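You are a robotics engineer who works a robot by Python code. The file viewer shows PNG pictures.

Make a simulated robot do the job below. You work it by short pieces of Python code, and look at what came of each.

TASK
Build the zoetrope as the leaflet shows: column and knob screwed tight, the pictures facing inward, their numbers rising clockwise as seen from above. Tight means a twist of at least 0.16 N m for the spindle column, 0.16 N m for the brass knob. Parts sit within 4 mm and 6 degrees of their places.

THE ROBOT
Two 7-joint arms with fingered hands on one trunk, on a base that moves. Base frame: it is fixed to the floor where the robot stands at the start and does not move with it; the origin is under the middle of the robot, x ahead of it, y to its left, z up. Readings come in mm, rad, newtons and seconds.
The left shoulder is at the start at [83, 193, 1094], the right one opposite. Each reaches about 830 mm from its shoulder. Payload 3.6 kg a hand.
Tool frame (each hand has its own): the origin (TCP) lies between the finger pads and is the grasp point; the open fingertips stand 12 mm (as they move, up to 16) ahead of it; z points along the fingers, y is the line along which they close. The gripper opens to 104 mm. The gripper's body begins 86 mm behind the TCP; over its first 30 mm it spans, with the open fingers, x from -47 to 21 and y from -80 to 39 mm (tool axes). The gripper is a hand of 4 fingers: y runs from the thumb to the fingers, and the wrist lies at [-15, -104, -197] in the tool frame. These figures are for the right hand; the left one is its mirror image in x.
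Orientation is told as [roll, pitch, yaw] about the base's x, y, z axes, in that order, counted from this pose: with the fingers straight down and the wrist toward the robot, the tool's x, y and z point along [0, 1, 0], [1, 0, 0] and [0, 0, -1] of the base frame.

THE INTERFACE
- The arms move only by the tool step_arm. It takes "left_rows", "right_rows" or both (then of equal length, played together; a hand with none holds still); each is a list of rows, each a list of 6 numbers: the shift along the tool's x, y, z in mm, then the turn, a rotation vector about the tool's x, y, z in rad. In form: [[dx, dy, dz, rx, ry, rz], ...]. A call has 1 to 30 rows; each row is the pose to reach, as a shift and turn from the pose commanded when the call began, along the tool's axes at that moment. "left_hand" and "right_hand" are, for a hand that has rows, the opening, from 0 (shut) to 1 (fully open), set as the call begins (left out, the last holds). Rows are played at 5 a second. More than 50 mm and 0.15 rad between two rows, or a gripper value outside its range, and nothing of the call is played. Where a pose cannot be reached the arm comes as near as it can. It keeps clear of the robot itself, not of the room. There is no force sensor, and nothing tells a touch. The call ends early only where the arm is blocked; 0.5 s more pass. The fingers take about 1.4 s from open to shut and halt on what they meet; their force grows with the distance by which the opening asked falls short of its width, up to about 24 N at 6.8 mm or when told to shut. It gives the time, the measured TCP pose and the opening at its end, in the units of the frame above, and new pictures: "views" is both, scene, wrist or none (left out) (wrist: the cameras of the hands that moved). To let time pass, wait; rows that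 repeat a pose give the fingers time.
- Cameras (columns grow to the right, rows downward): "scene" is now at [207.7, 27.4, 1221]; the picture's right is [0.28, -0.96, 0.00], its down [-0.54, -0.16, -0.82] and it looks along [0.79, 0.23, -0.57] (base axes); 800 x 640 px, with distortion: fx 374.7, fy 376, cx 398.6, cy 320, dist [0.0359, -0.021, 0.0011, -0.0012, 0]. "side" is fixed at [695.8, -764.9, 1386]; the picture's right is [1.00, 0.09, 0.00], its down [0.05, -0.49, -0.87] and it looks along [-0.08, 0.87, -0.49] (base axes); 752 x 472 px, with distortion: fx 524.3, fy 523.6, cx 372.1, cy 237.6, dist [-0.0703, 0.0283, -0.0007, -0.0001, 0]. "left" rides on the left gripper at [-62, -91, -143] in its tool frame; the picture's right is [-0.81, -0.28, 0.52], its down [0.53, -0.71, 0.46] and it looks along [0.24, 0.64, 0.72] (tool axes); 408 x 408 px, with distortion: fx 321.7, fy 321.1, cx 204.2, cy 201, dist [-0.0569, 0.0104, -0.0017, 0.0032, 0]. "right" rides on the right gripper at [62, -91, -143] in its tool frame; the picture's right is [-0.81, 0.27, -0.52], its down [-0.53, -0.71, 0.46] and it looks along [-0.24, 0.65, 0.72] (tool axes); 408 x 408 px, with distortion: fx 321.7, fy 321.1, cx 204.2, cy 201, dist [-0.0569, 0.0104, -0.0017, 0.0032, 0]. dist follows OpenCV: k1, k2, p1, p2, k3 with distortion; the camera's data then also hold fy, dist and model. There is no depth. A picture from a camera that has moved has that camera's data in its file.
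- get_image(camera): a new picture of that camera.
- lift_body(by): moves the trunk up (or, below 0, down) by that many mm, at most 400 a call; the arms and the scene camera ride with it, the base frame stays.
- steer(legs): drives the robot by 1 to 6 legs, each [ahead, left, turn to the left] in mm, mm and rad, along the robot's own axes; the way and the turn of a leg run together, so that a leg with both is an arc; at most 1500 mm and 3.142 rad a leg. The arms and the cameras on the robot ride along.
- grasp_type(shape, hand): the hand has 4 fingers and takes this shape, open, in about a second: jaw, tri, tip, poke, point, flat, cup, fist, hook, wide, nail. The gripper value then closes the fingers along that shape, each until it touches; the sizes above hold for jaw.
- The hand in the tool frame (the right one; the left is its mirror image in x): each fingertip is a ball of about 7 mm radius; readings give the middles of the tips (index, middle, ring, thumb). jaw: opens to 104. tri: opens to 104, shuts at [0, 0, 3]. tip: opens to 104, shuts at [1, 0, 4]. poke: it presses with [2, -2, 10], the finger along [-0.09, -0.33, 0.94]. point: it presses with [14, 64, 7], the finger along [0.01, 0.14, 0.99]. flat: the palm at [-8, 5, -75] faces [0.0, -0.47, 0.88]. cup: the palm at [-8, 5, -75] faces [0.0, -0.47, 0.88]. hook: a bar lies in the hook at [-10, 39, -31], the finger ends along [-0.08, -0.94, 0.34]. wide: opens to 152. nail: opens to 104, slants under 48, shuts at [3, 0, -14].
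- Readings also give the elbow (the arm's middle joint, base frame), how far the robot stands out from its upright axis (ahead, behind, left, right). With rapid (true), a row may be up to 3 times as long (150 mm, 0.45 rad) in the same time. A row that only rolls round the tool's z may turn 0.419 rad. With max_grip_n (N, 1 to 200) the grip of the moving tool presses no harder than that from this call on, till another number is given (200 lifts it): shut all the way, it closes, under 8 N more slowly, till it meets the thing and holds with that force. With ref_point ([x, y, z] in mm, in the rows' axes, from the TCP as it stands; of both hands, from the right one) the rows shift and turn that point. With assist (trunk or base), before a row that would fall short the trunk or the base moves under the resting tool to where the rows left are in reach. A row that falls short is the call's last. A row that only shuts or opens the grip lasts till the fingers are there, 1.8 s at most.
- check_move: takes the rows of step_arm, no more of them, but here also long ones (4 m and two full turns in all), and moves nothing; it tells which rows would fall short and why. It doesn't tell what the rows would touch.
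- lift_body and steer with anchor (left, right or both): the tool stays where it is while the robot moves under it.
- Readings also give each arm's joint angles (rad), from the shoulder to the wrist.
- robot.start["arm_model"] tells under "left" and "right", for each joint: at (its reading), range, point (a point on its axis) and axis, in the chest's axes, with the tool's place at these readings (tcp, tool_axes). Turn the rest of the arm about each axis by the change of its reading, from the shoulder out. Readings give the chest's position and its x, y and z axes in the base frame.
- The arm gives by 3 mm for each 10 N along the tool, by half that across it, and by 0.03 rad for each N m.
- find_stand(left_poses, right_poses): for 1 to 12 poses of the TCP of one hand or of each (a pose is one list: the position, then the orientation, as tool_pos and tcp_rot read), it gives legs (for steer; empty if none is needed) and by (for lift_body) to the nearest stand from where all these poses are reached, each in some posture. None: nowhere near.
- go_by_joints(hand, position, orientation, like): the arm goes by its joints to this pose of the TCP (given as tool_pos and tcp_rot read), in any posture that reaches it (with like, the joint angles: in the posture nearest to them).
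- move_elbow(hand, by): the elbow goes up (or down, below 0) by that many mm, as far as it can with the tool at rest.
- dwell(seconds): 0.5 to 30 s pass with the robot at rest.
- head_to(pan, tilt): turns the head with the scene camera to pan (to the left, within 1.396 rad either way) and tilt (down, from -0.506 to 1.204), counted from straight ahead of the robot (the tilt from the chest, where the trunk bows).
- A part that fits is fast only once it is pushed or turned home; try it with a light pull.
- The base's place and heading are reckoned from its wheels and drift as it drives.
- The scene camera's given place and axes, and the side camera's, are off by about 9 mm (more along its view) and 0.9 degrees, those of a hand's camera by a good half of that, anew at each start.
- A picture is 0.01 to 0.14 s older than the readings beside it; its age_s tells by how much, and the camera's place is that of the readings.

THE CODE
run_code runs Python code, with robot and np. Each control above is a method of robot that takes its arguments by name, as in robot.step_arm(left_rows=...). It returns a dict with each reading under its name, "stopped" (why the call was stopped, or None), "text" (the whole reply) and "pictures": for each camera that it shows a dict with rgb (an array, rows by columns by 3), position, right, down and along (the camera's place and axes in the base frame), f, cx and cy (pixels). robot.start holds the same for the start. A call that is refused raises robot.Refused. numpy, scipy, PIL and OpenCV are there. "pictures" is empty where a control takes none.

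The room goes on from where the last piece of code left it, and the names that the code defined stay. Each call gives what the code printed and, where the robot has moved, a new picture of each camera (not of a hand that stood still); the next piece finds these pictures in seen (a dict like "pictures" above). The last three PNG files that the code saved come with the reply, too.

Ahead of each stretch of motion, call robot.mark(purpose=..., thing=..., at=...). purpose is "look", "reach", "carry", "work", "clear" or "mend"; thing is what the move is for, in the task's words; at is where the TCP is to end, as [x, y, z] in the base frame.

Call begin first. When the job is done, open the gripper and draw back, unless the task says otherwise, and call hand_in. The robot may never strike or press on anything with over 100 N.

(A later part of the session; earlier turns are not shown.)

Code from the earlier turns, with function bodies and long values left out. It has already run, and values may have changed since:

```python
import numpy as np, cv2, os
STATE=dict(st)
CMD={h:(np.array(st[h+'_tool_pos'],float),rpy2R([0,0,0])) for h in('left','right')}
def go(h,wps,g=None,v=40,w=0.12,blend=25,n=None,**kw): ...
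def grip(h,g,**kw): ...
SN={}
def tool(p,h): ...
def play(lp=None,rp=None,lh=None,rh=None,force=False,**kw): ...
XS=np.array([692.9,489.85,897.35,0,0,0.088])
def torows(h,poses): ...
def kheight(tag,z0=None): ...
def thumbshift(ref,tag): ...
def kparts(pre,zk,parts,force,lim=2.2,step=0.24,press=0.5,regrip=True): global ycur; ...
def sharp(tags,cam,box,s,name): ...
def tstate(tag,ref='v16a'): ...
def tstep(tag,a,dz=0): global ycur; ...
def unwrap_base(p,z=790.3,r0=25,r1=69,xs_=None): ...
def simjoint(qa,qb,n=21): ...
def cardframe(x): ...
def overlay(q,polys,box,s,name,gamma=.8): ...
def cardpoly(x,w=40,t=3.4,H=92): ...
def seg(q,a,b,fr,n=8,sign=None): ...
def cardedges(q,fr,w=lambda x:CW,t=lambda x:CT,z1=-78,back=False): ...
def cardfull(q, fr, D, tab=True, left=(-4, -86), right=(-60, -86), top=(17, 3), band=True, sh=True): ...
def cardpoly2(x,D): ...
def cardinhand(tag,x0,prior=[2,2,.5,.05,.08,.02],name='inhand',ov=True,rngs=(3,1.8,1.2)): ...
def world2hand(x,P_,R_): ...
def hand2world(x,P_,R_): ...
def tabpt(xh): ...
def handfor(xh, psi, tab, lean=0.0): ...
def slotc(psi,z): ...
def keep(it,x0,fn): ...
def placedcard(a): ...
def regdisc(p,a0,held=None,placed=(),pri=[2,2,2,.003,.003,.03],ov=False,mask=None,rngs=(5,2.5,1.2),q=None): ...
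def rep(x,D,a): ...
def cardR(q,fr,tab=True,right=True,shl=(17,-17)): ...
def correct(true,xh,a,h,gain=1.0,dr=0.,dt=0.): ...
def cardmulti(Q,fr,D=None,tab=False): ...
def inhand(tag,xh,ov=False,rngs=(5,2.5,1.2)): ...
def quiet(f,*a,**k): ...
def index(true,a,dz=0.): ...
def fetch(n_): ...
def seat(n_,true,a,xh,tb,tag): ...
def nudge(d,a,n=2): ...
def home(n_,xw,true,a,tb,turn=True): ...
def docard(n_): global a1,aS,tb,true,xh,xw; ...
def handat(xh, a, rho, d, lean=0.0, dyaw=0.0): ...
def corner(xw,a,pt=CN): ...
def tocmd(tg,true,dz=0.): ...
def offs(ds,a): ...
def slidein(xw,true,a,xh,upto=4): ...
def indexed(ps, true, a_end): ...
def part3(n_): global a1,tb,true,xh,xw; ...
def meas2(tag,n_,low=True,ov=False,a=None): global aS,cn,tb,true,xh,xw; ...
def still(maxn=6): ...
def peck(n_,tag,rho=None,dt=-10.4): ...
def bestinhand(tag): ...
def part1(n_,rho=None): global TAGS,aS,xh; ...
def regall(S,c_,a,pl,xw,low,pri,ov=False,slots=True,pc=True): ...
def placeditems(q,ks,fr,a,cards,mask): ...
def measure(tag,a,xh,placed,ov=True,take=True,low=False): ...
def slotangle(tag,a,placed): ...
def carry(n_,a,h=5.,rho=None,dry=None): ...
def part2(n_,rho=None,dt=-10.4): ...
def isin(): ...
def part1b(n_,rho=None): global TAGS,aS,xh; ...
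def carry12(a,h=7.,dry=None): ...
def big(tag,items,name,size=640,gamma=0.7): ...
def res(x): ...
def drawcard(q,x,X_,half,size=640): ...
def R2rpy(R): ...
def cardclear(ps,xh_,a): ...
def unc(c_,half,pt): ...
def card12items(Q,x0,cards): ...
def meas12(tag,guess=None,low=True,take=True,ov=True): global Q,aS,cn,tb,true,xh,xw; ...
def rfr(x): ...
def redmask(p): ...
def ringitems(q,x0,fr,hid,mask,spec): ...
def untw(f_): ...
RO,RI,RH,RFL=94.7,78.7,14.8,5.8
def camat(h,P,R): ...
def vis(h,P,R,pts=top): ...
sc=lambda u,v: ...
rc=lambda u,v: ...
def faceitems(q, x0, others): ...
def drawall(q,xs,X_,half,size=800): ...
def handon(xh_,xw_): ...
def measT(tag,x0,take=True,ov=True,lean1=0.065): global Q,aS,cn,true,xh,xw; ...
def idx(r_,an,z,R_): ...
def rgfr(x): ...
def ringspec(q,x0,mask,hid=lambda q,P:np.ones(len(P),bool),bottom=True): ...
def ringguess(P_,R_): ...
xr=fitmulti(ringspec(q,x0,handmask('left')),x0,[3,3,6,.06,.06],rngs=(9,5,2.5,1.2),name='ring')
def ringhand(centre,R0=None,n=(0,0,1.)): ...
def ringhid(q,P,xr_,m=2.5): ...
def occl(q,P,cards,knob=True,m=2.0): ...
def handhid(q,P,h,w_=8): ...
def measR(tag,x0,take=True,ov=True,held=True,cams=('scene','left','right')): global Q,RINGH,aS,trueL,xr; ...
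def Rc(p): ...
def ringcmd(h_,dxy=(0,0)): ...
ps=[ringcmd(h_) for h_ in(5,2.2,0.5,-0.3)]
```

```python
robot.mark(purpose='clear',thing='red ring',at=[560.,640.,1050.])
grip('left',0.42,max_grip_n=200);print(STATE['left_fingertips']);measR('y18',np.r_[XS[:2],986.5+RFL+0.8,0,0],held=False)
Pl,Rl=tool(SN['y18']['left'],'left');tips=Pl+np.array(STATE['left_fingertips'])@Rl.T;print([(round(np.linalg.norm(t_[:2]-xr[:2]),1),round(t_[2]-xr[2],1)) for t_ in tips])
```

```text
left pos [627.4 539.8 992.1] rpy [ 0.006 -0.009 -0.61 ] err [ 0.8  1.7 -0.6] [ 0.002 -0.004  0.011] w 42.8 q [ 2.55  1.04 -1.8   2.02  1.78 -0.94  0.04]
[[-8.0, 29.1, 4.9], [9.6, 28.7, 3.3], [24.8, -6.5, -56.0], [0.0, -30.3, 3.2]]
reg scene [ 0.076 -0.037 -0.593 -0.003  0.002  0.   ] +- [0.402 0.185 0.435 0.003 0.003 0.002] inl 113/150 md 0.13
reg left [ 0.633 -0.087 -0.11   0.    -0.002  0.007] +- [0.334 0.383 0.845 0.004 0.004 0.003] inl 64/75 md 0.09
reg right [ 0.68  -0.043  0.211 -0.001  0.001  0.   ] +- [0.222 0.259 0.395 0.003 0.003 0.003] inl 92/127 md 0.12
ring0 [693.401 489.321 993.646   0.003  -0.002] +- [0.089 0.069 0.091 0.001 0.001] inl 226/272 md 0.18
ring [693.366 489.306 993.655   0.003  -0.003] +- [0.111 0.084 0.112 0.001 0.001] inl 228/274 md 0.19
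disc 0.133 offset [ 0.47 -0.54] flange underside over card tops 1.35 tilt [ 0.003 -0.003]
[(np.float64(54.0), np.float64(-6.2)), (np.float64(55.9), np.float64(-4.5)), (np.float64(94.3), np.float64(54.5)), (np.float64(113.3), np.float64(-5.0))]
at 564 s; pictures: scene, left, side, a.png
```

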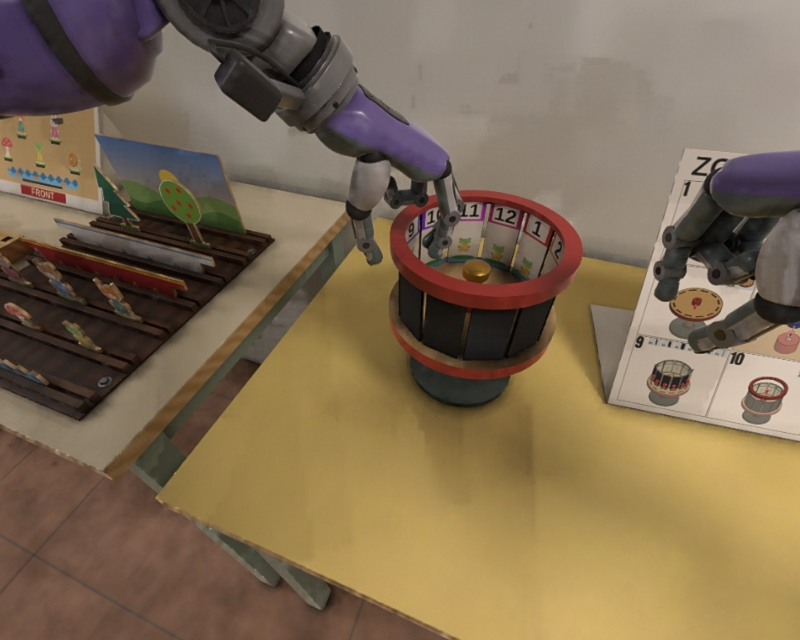

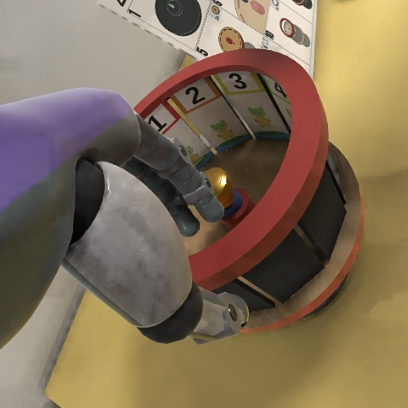

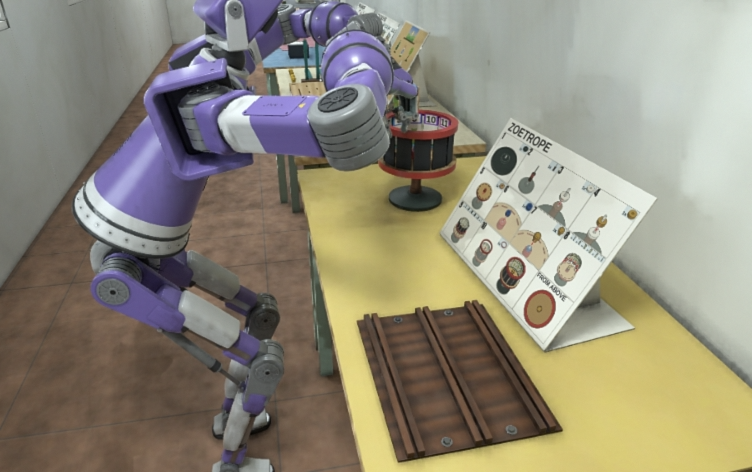

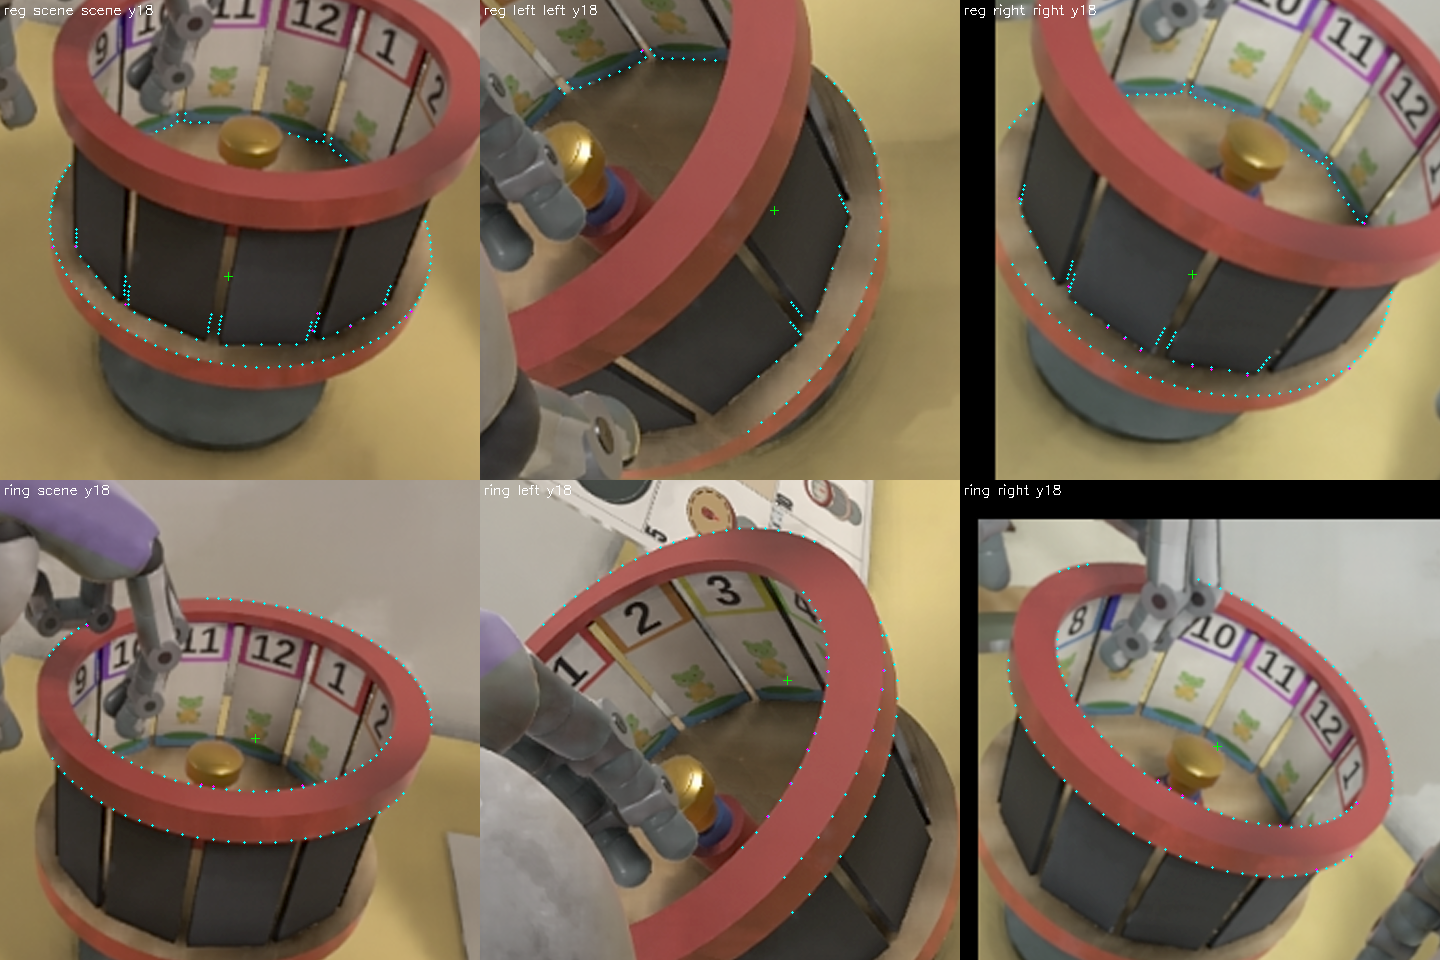

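```python
p,R=CMD['left']
print(p, CMD['right'][0])
robot.mark(purpose='clear',thing='red ring',at=[560,640,1050])
r=go('left',[(p+np.array([0,0,55.]),R),(np.array([560,640,1050.]),R)],v=42,blend=14)
print(STATE.get('stopped') if isinstance(STATE,dict) else None)
print(CMD['left'][0])
```

```text
[626.572 538.142 992.746] [ 648.  315. 1025.]
left pos [ 559.5  638.2 1051.7] rpy [ 0.004 -0.011 -0.61 ] err [-0.5 -1.8  1.7] [-0.001 -0.004  0.011] w 43.0 q [ 2.62  1.33 -1.66  1.96  1.99 -1.24 -0.27]
None
[ 560.  640. 1050.]
at 565 s; pictures: scene, left, side
```

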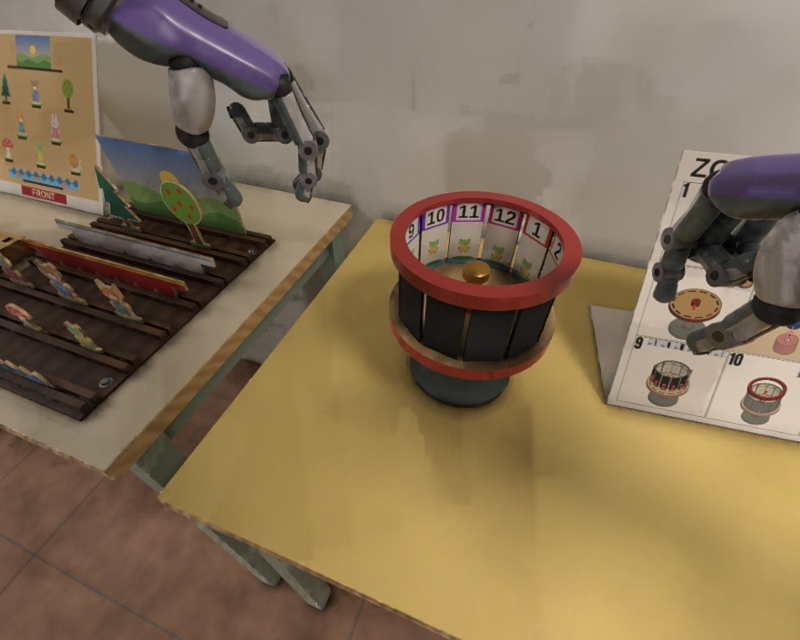

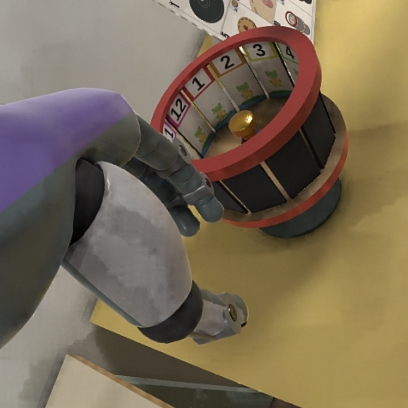

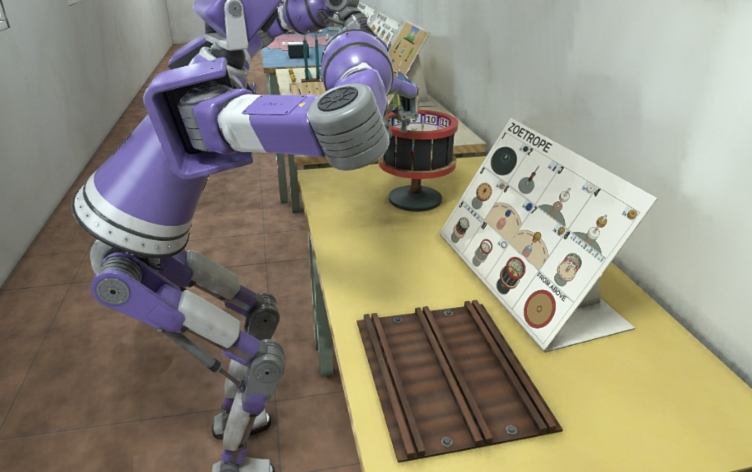

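```python
try:
    x_=measR('y19',xr,held=False,cams=('scene','right'))
    print(x_)
except Exception as e:
    print('err',e)
from PIL import Image
ims=[]
s=robot.get_image(camera='scene')['pictures']['scene']['rgb']
sd=robot.get_image(camera='side')['pictures']['side']['rgb']
rr=robot.get_image(camera='right')['pictures']['right']['rgb']
a=Image.fromarray(s[170:420,370:600]).resize((920,1000),Image.LANCZOS)
b=Image.fromarray(sd[95:220,360:475]).resize((920,1000),Image.LANCZOS)
o=Image.new('RGB',(1840,1000)); o.paste(a,(0,0)); o.paste(b,(920,0)); o.save('final1.png')
Image.fromarray(rr).resize((1020,1020),Image.LANCZOS).save('final2.png')
```

```text
reg scene [ 0.008 -0.095 -0.554 -0.002  0.002  0.001] +- [0.378 0.166 0.407 0.003 0.002 0.002] inl 112/150 md 0.11
reg right [ 0.549 -0.203  0.4   -0.002  0.001 -0.001] +- [0.223 0.261 0.397 0.003 0.003 0.002] inl 94/126 md 0.16
ring0 [693.176 489.398 993.638   0.004  -0.003] +- [0.124 0.115 0.112 0.001 0.001] inl 207/238 md 0.10
ring [693.186 489.394 993.628   0.004  -0.003] +- [0.13  0.13  0.119 0.001 0.001] inl 209/238 md 0.10
disc 0.133 offset [ 0.29 -0.46] flange underside over card tops 1.33 tilt [ 0.004 -0.003]
None
at 565 s; pictures: a.png, final1.png, final2.png
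```

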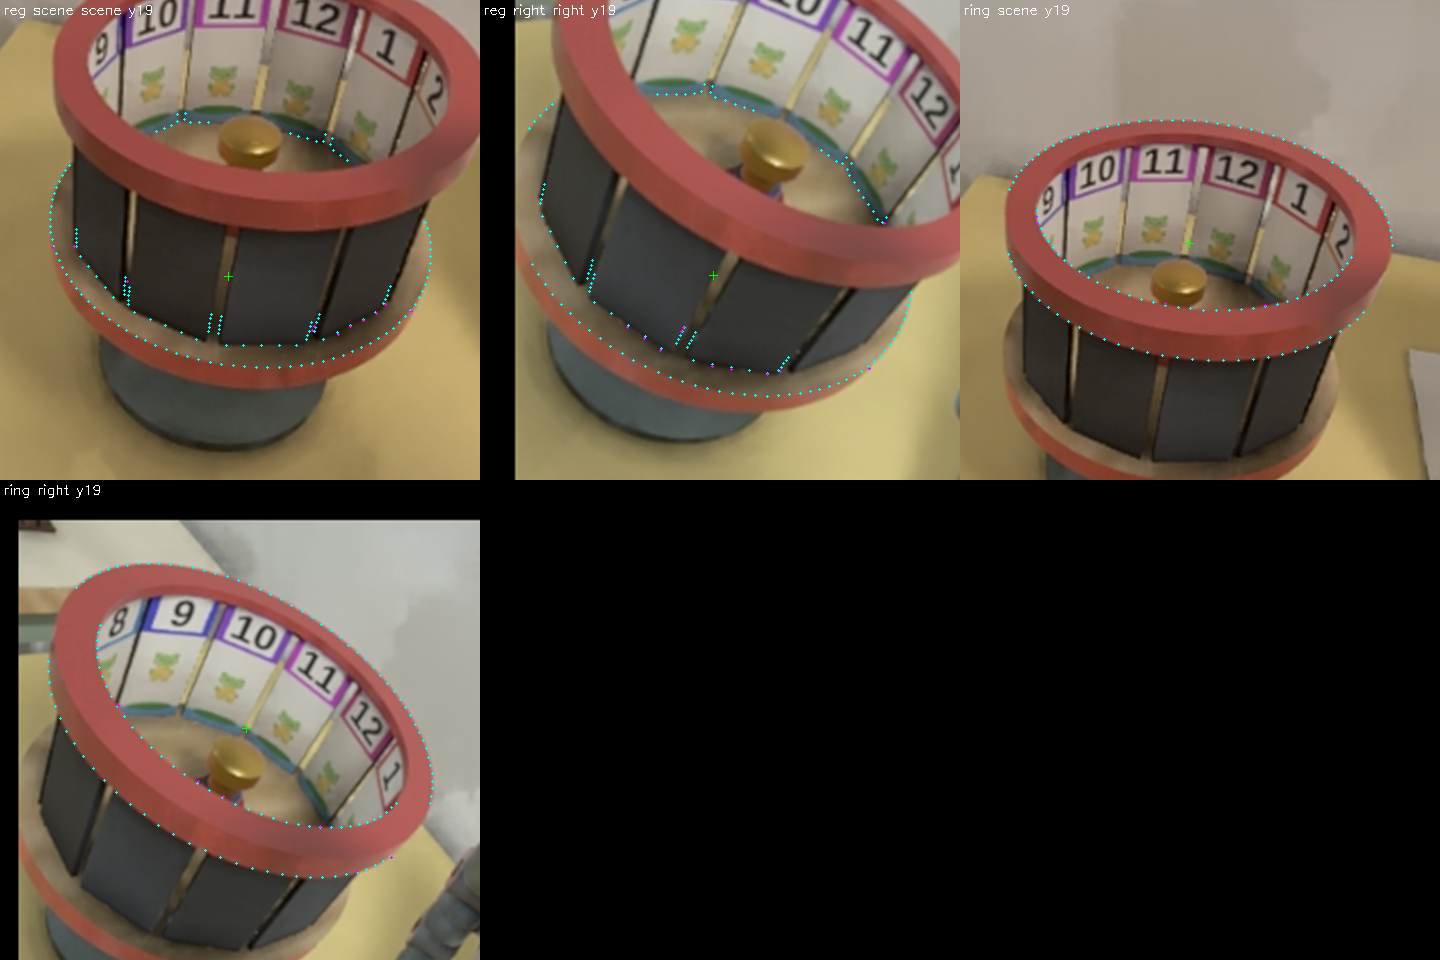

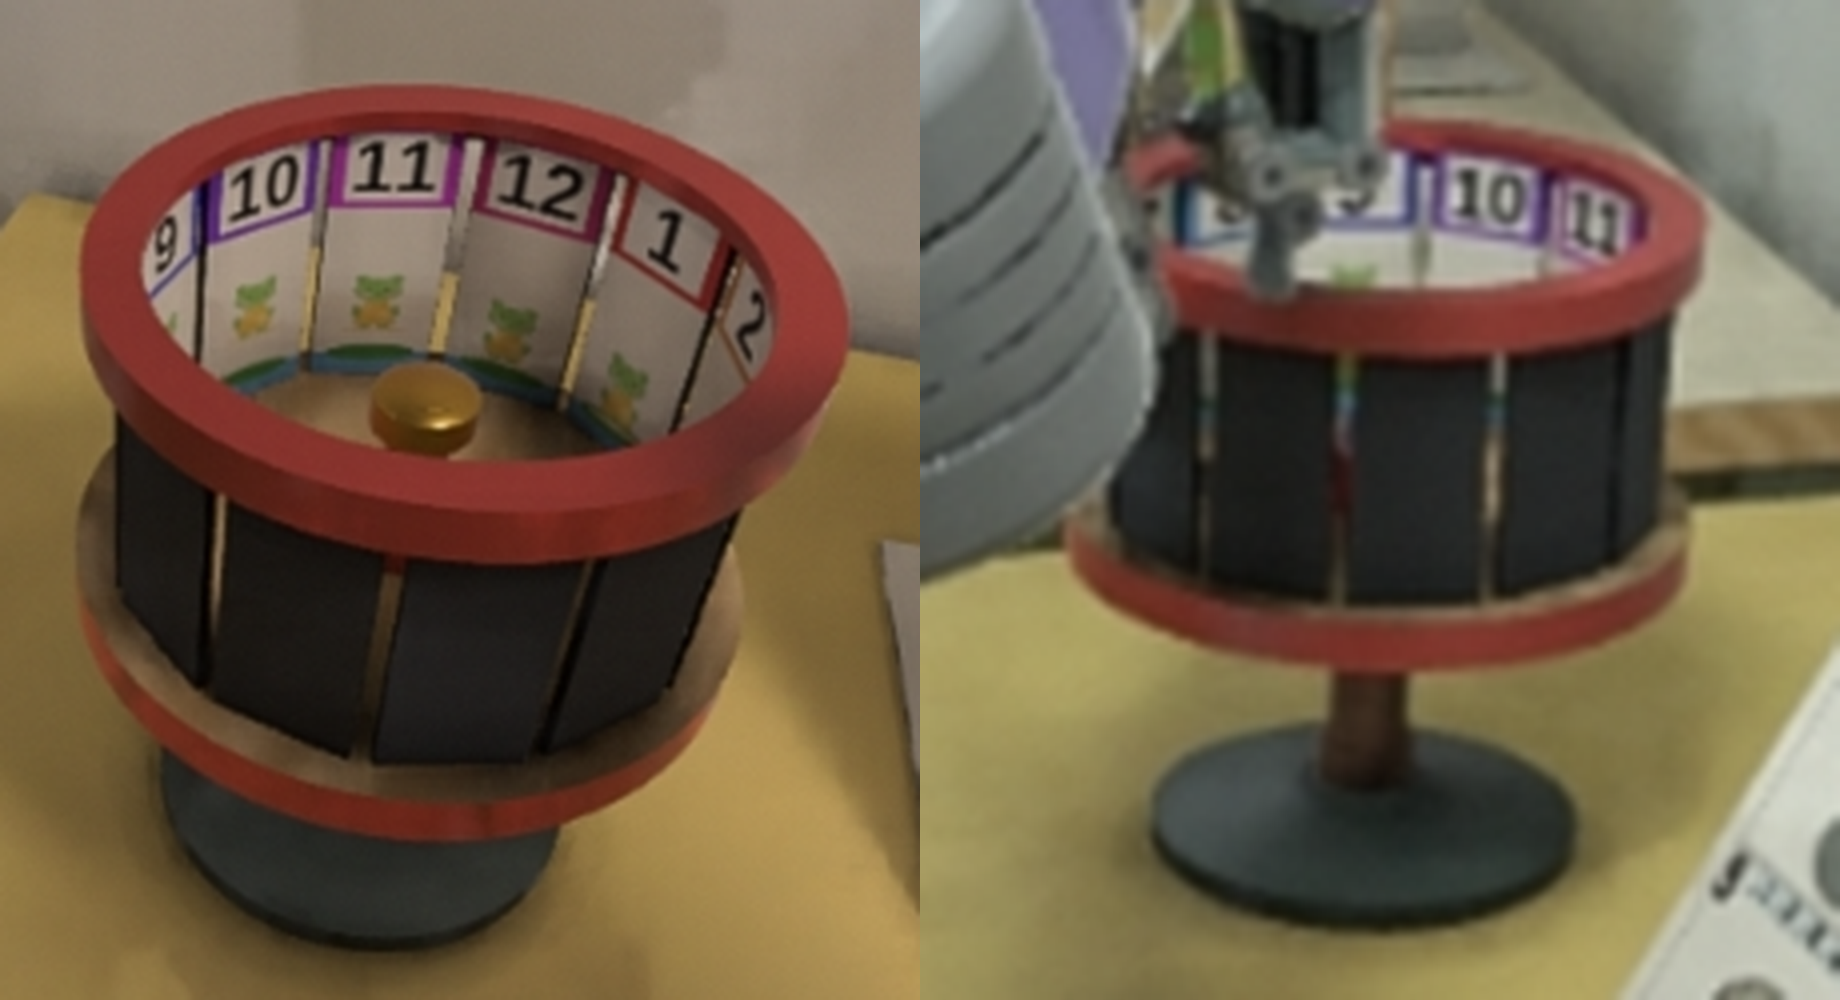

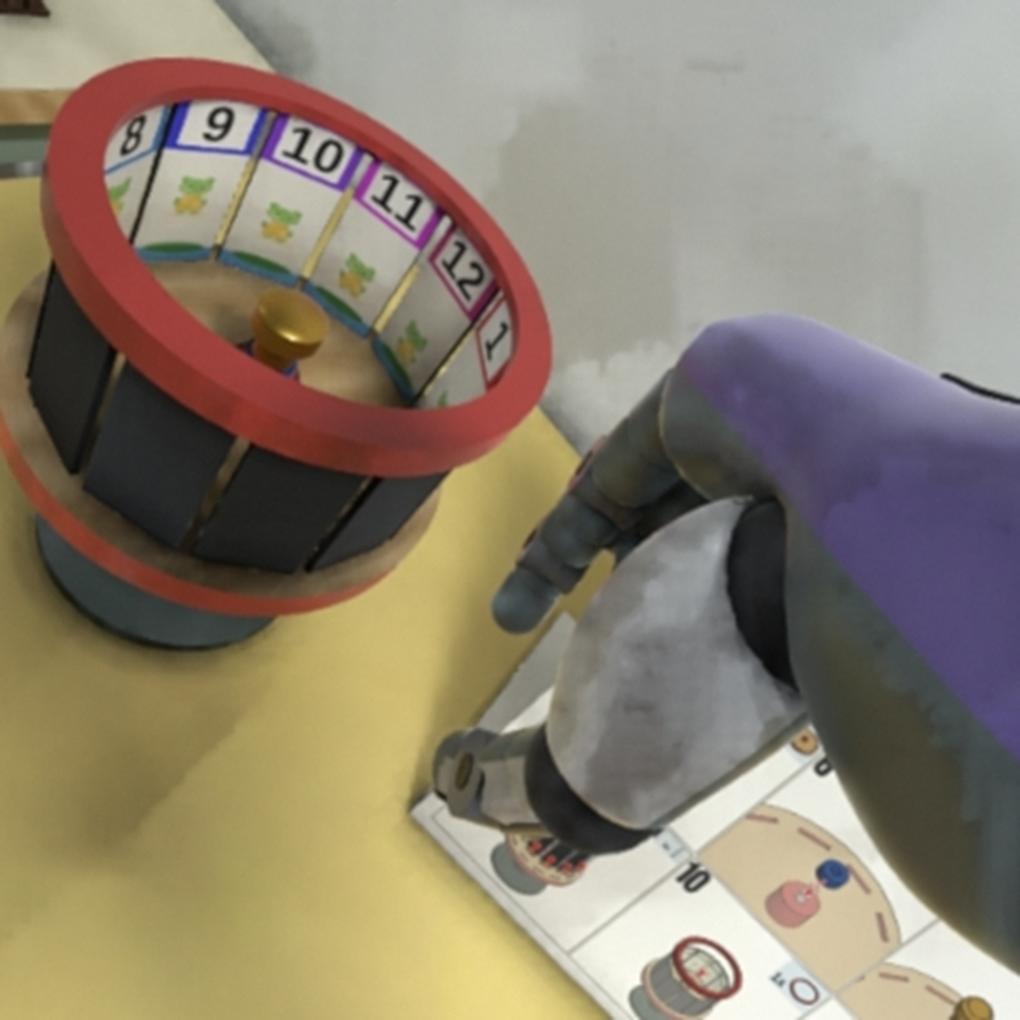

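Request:
hand_in()

```text
Handed in.
```

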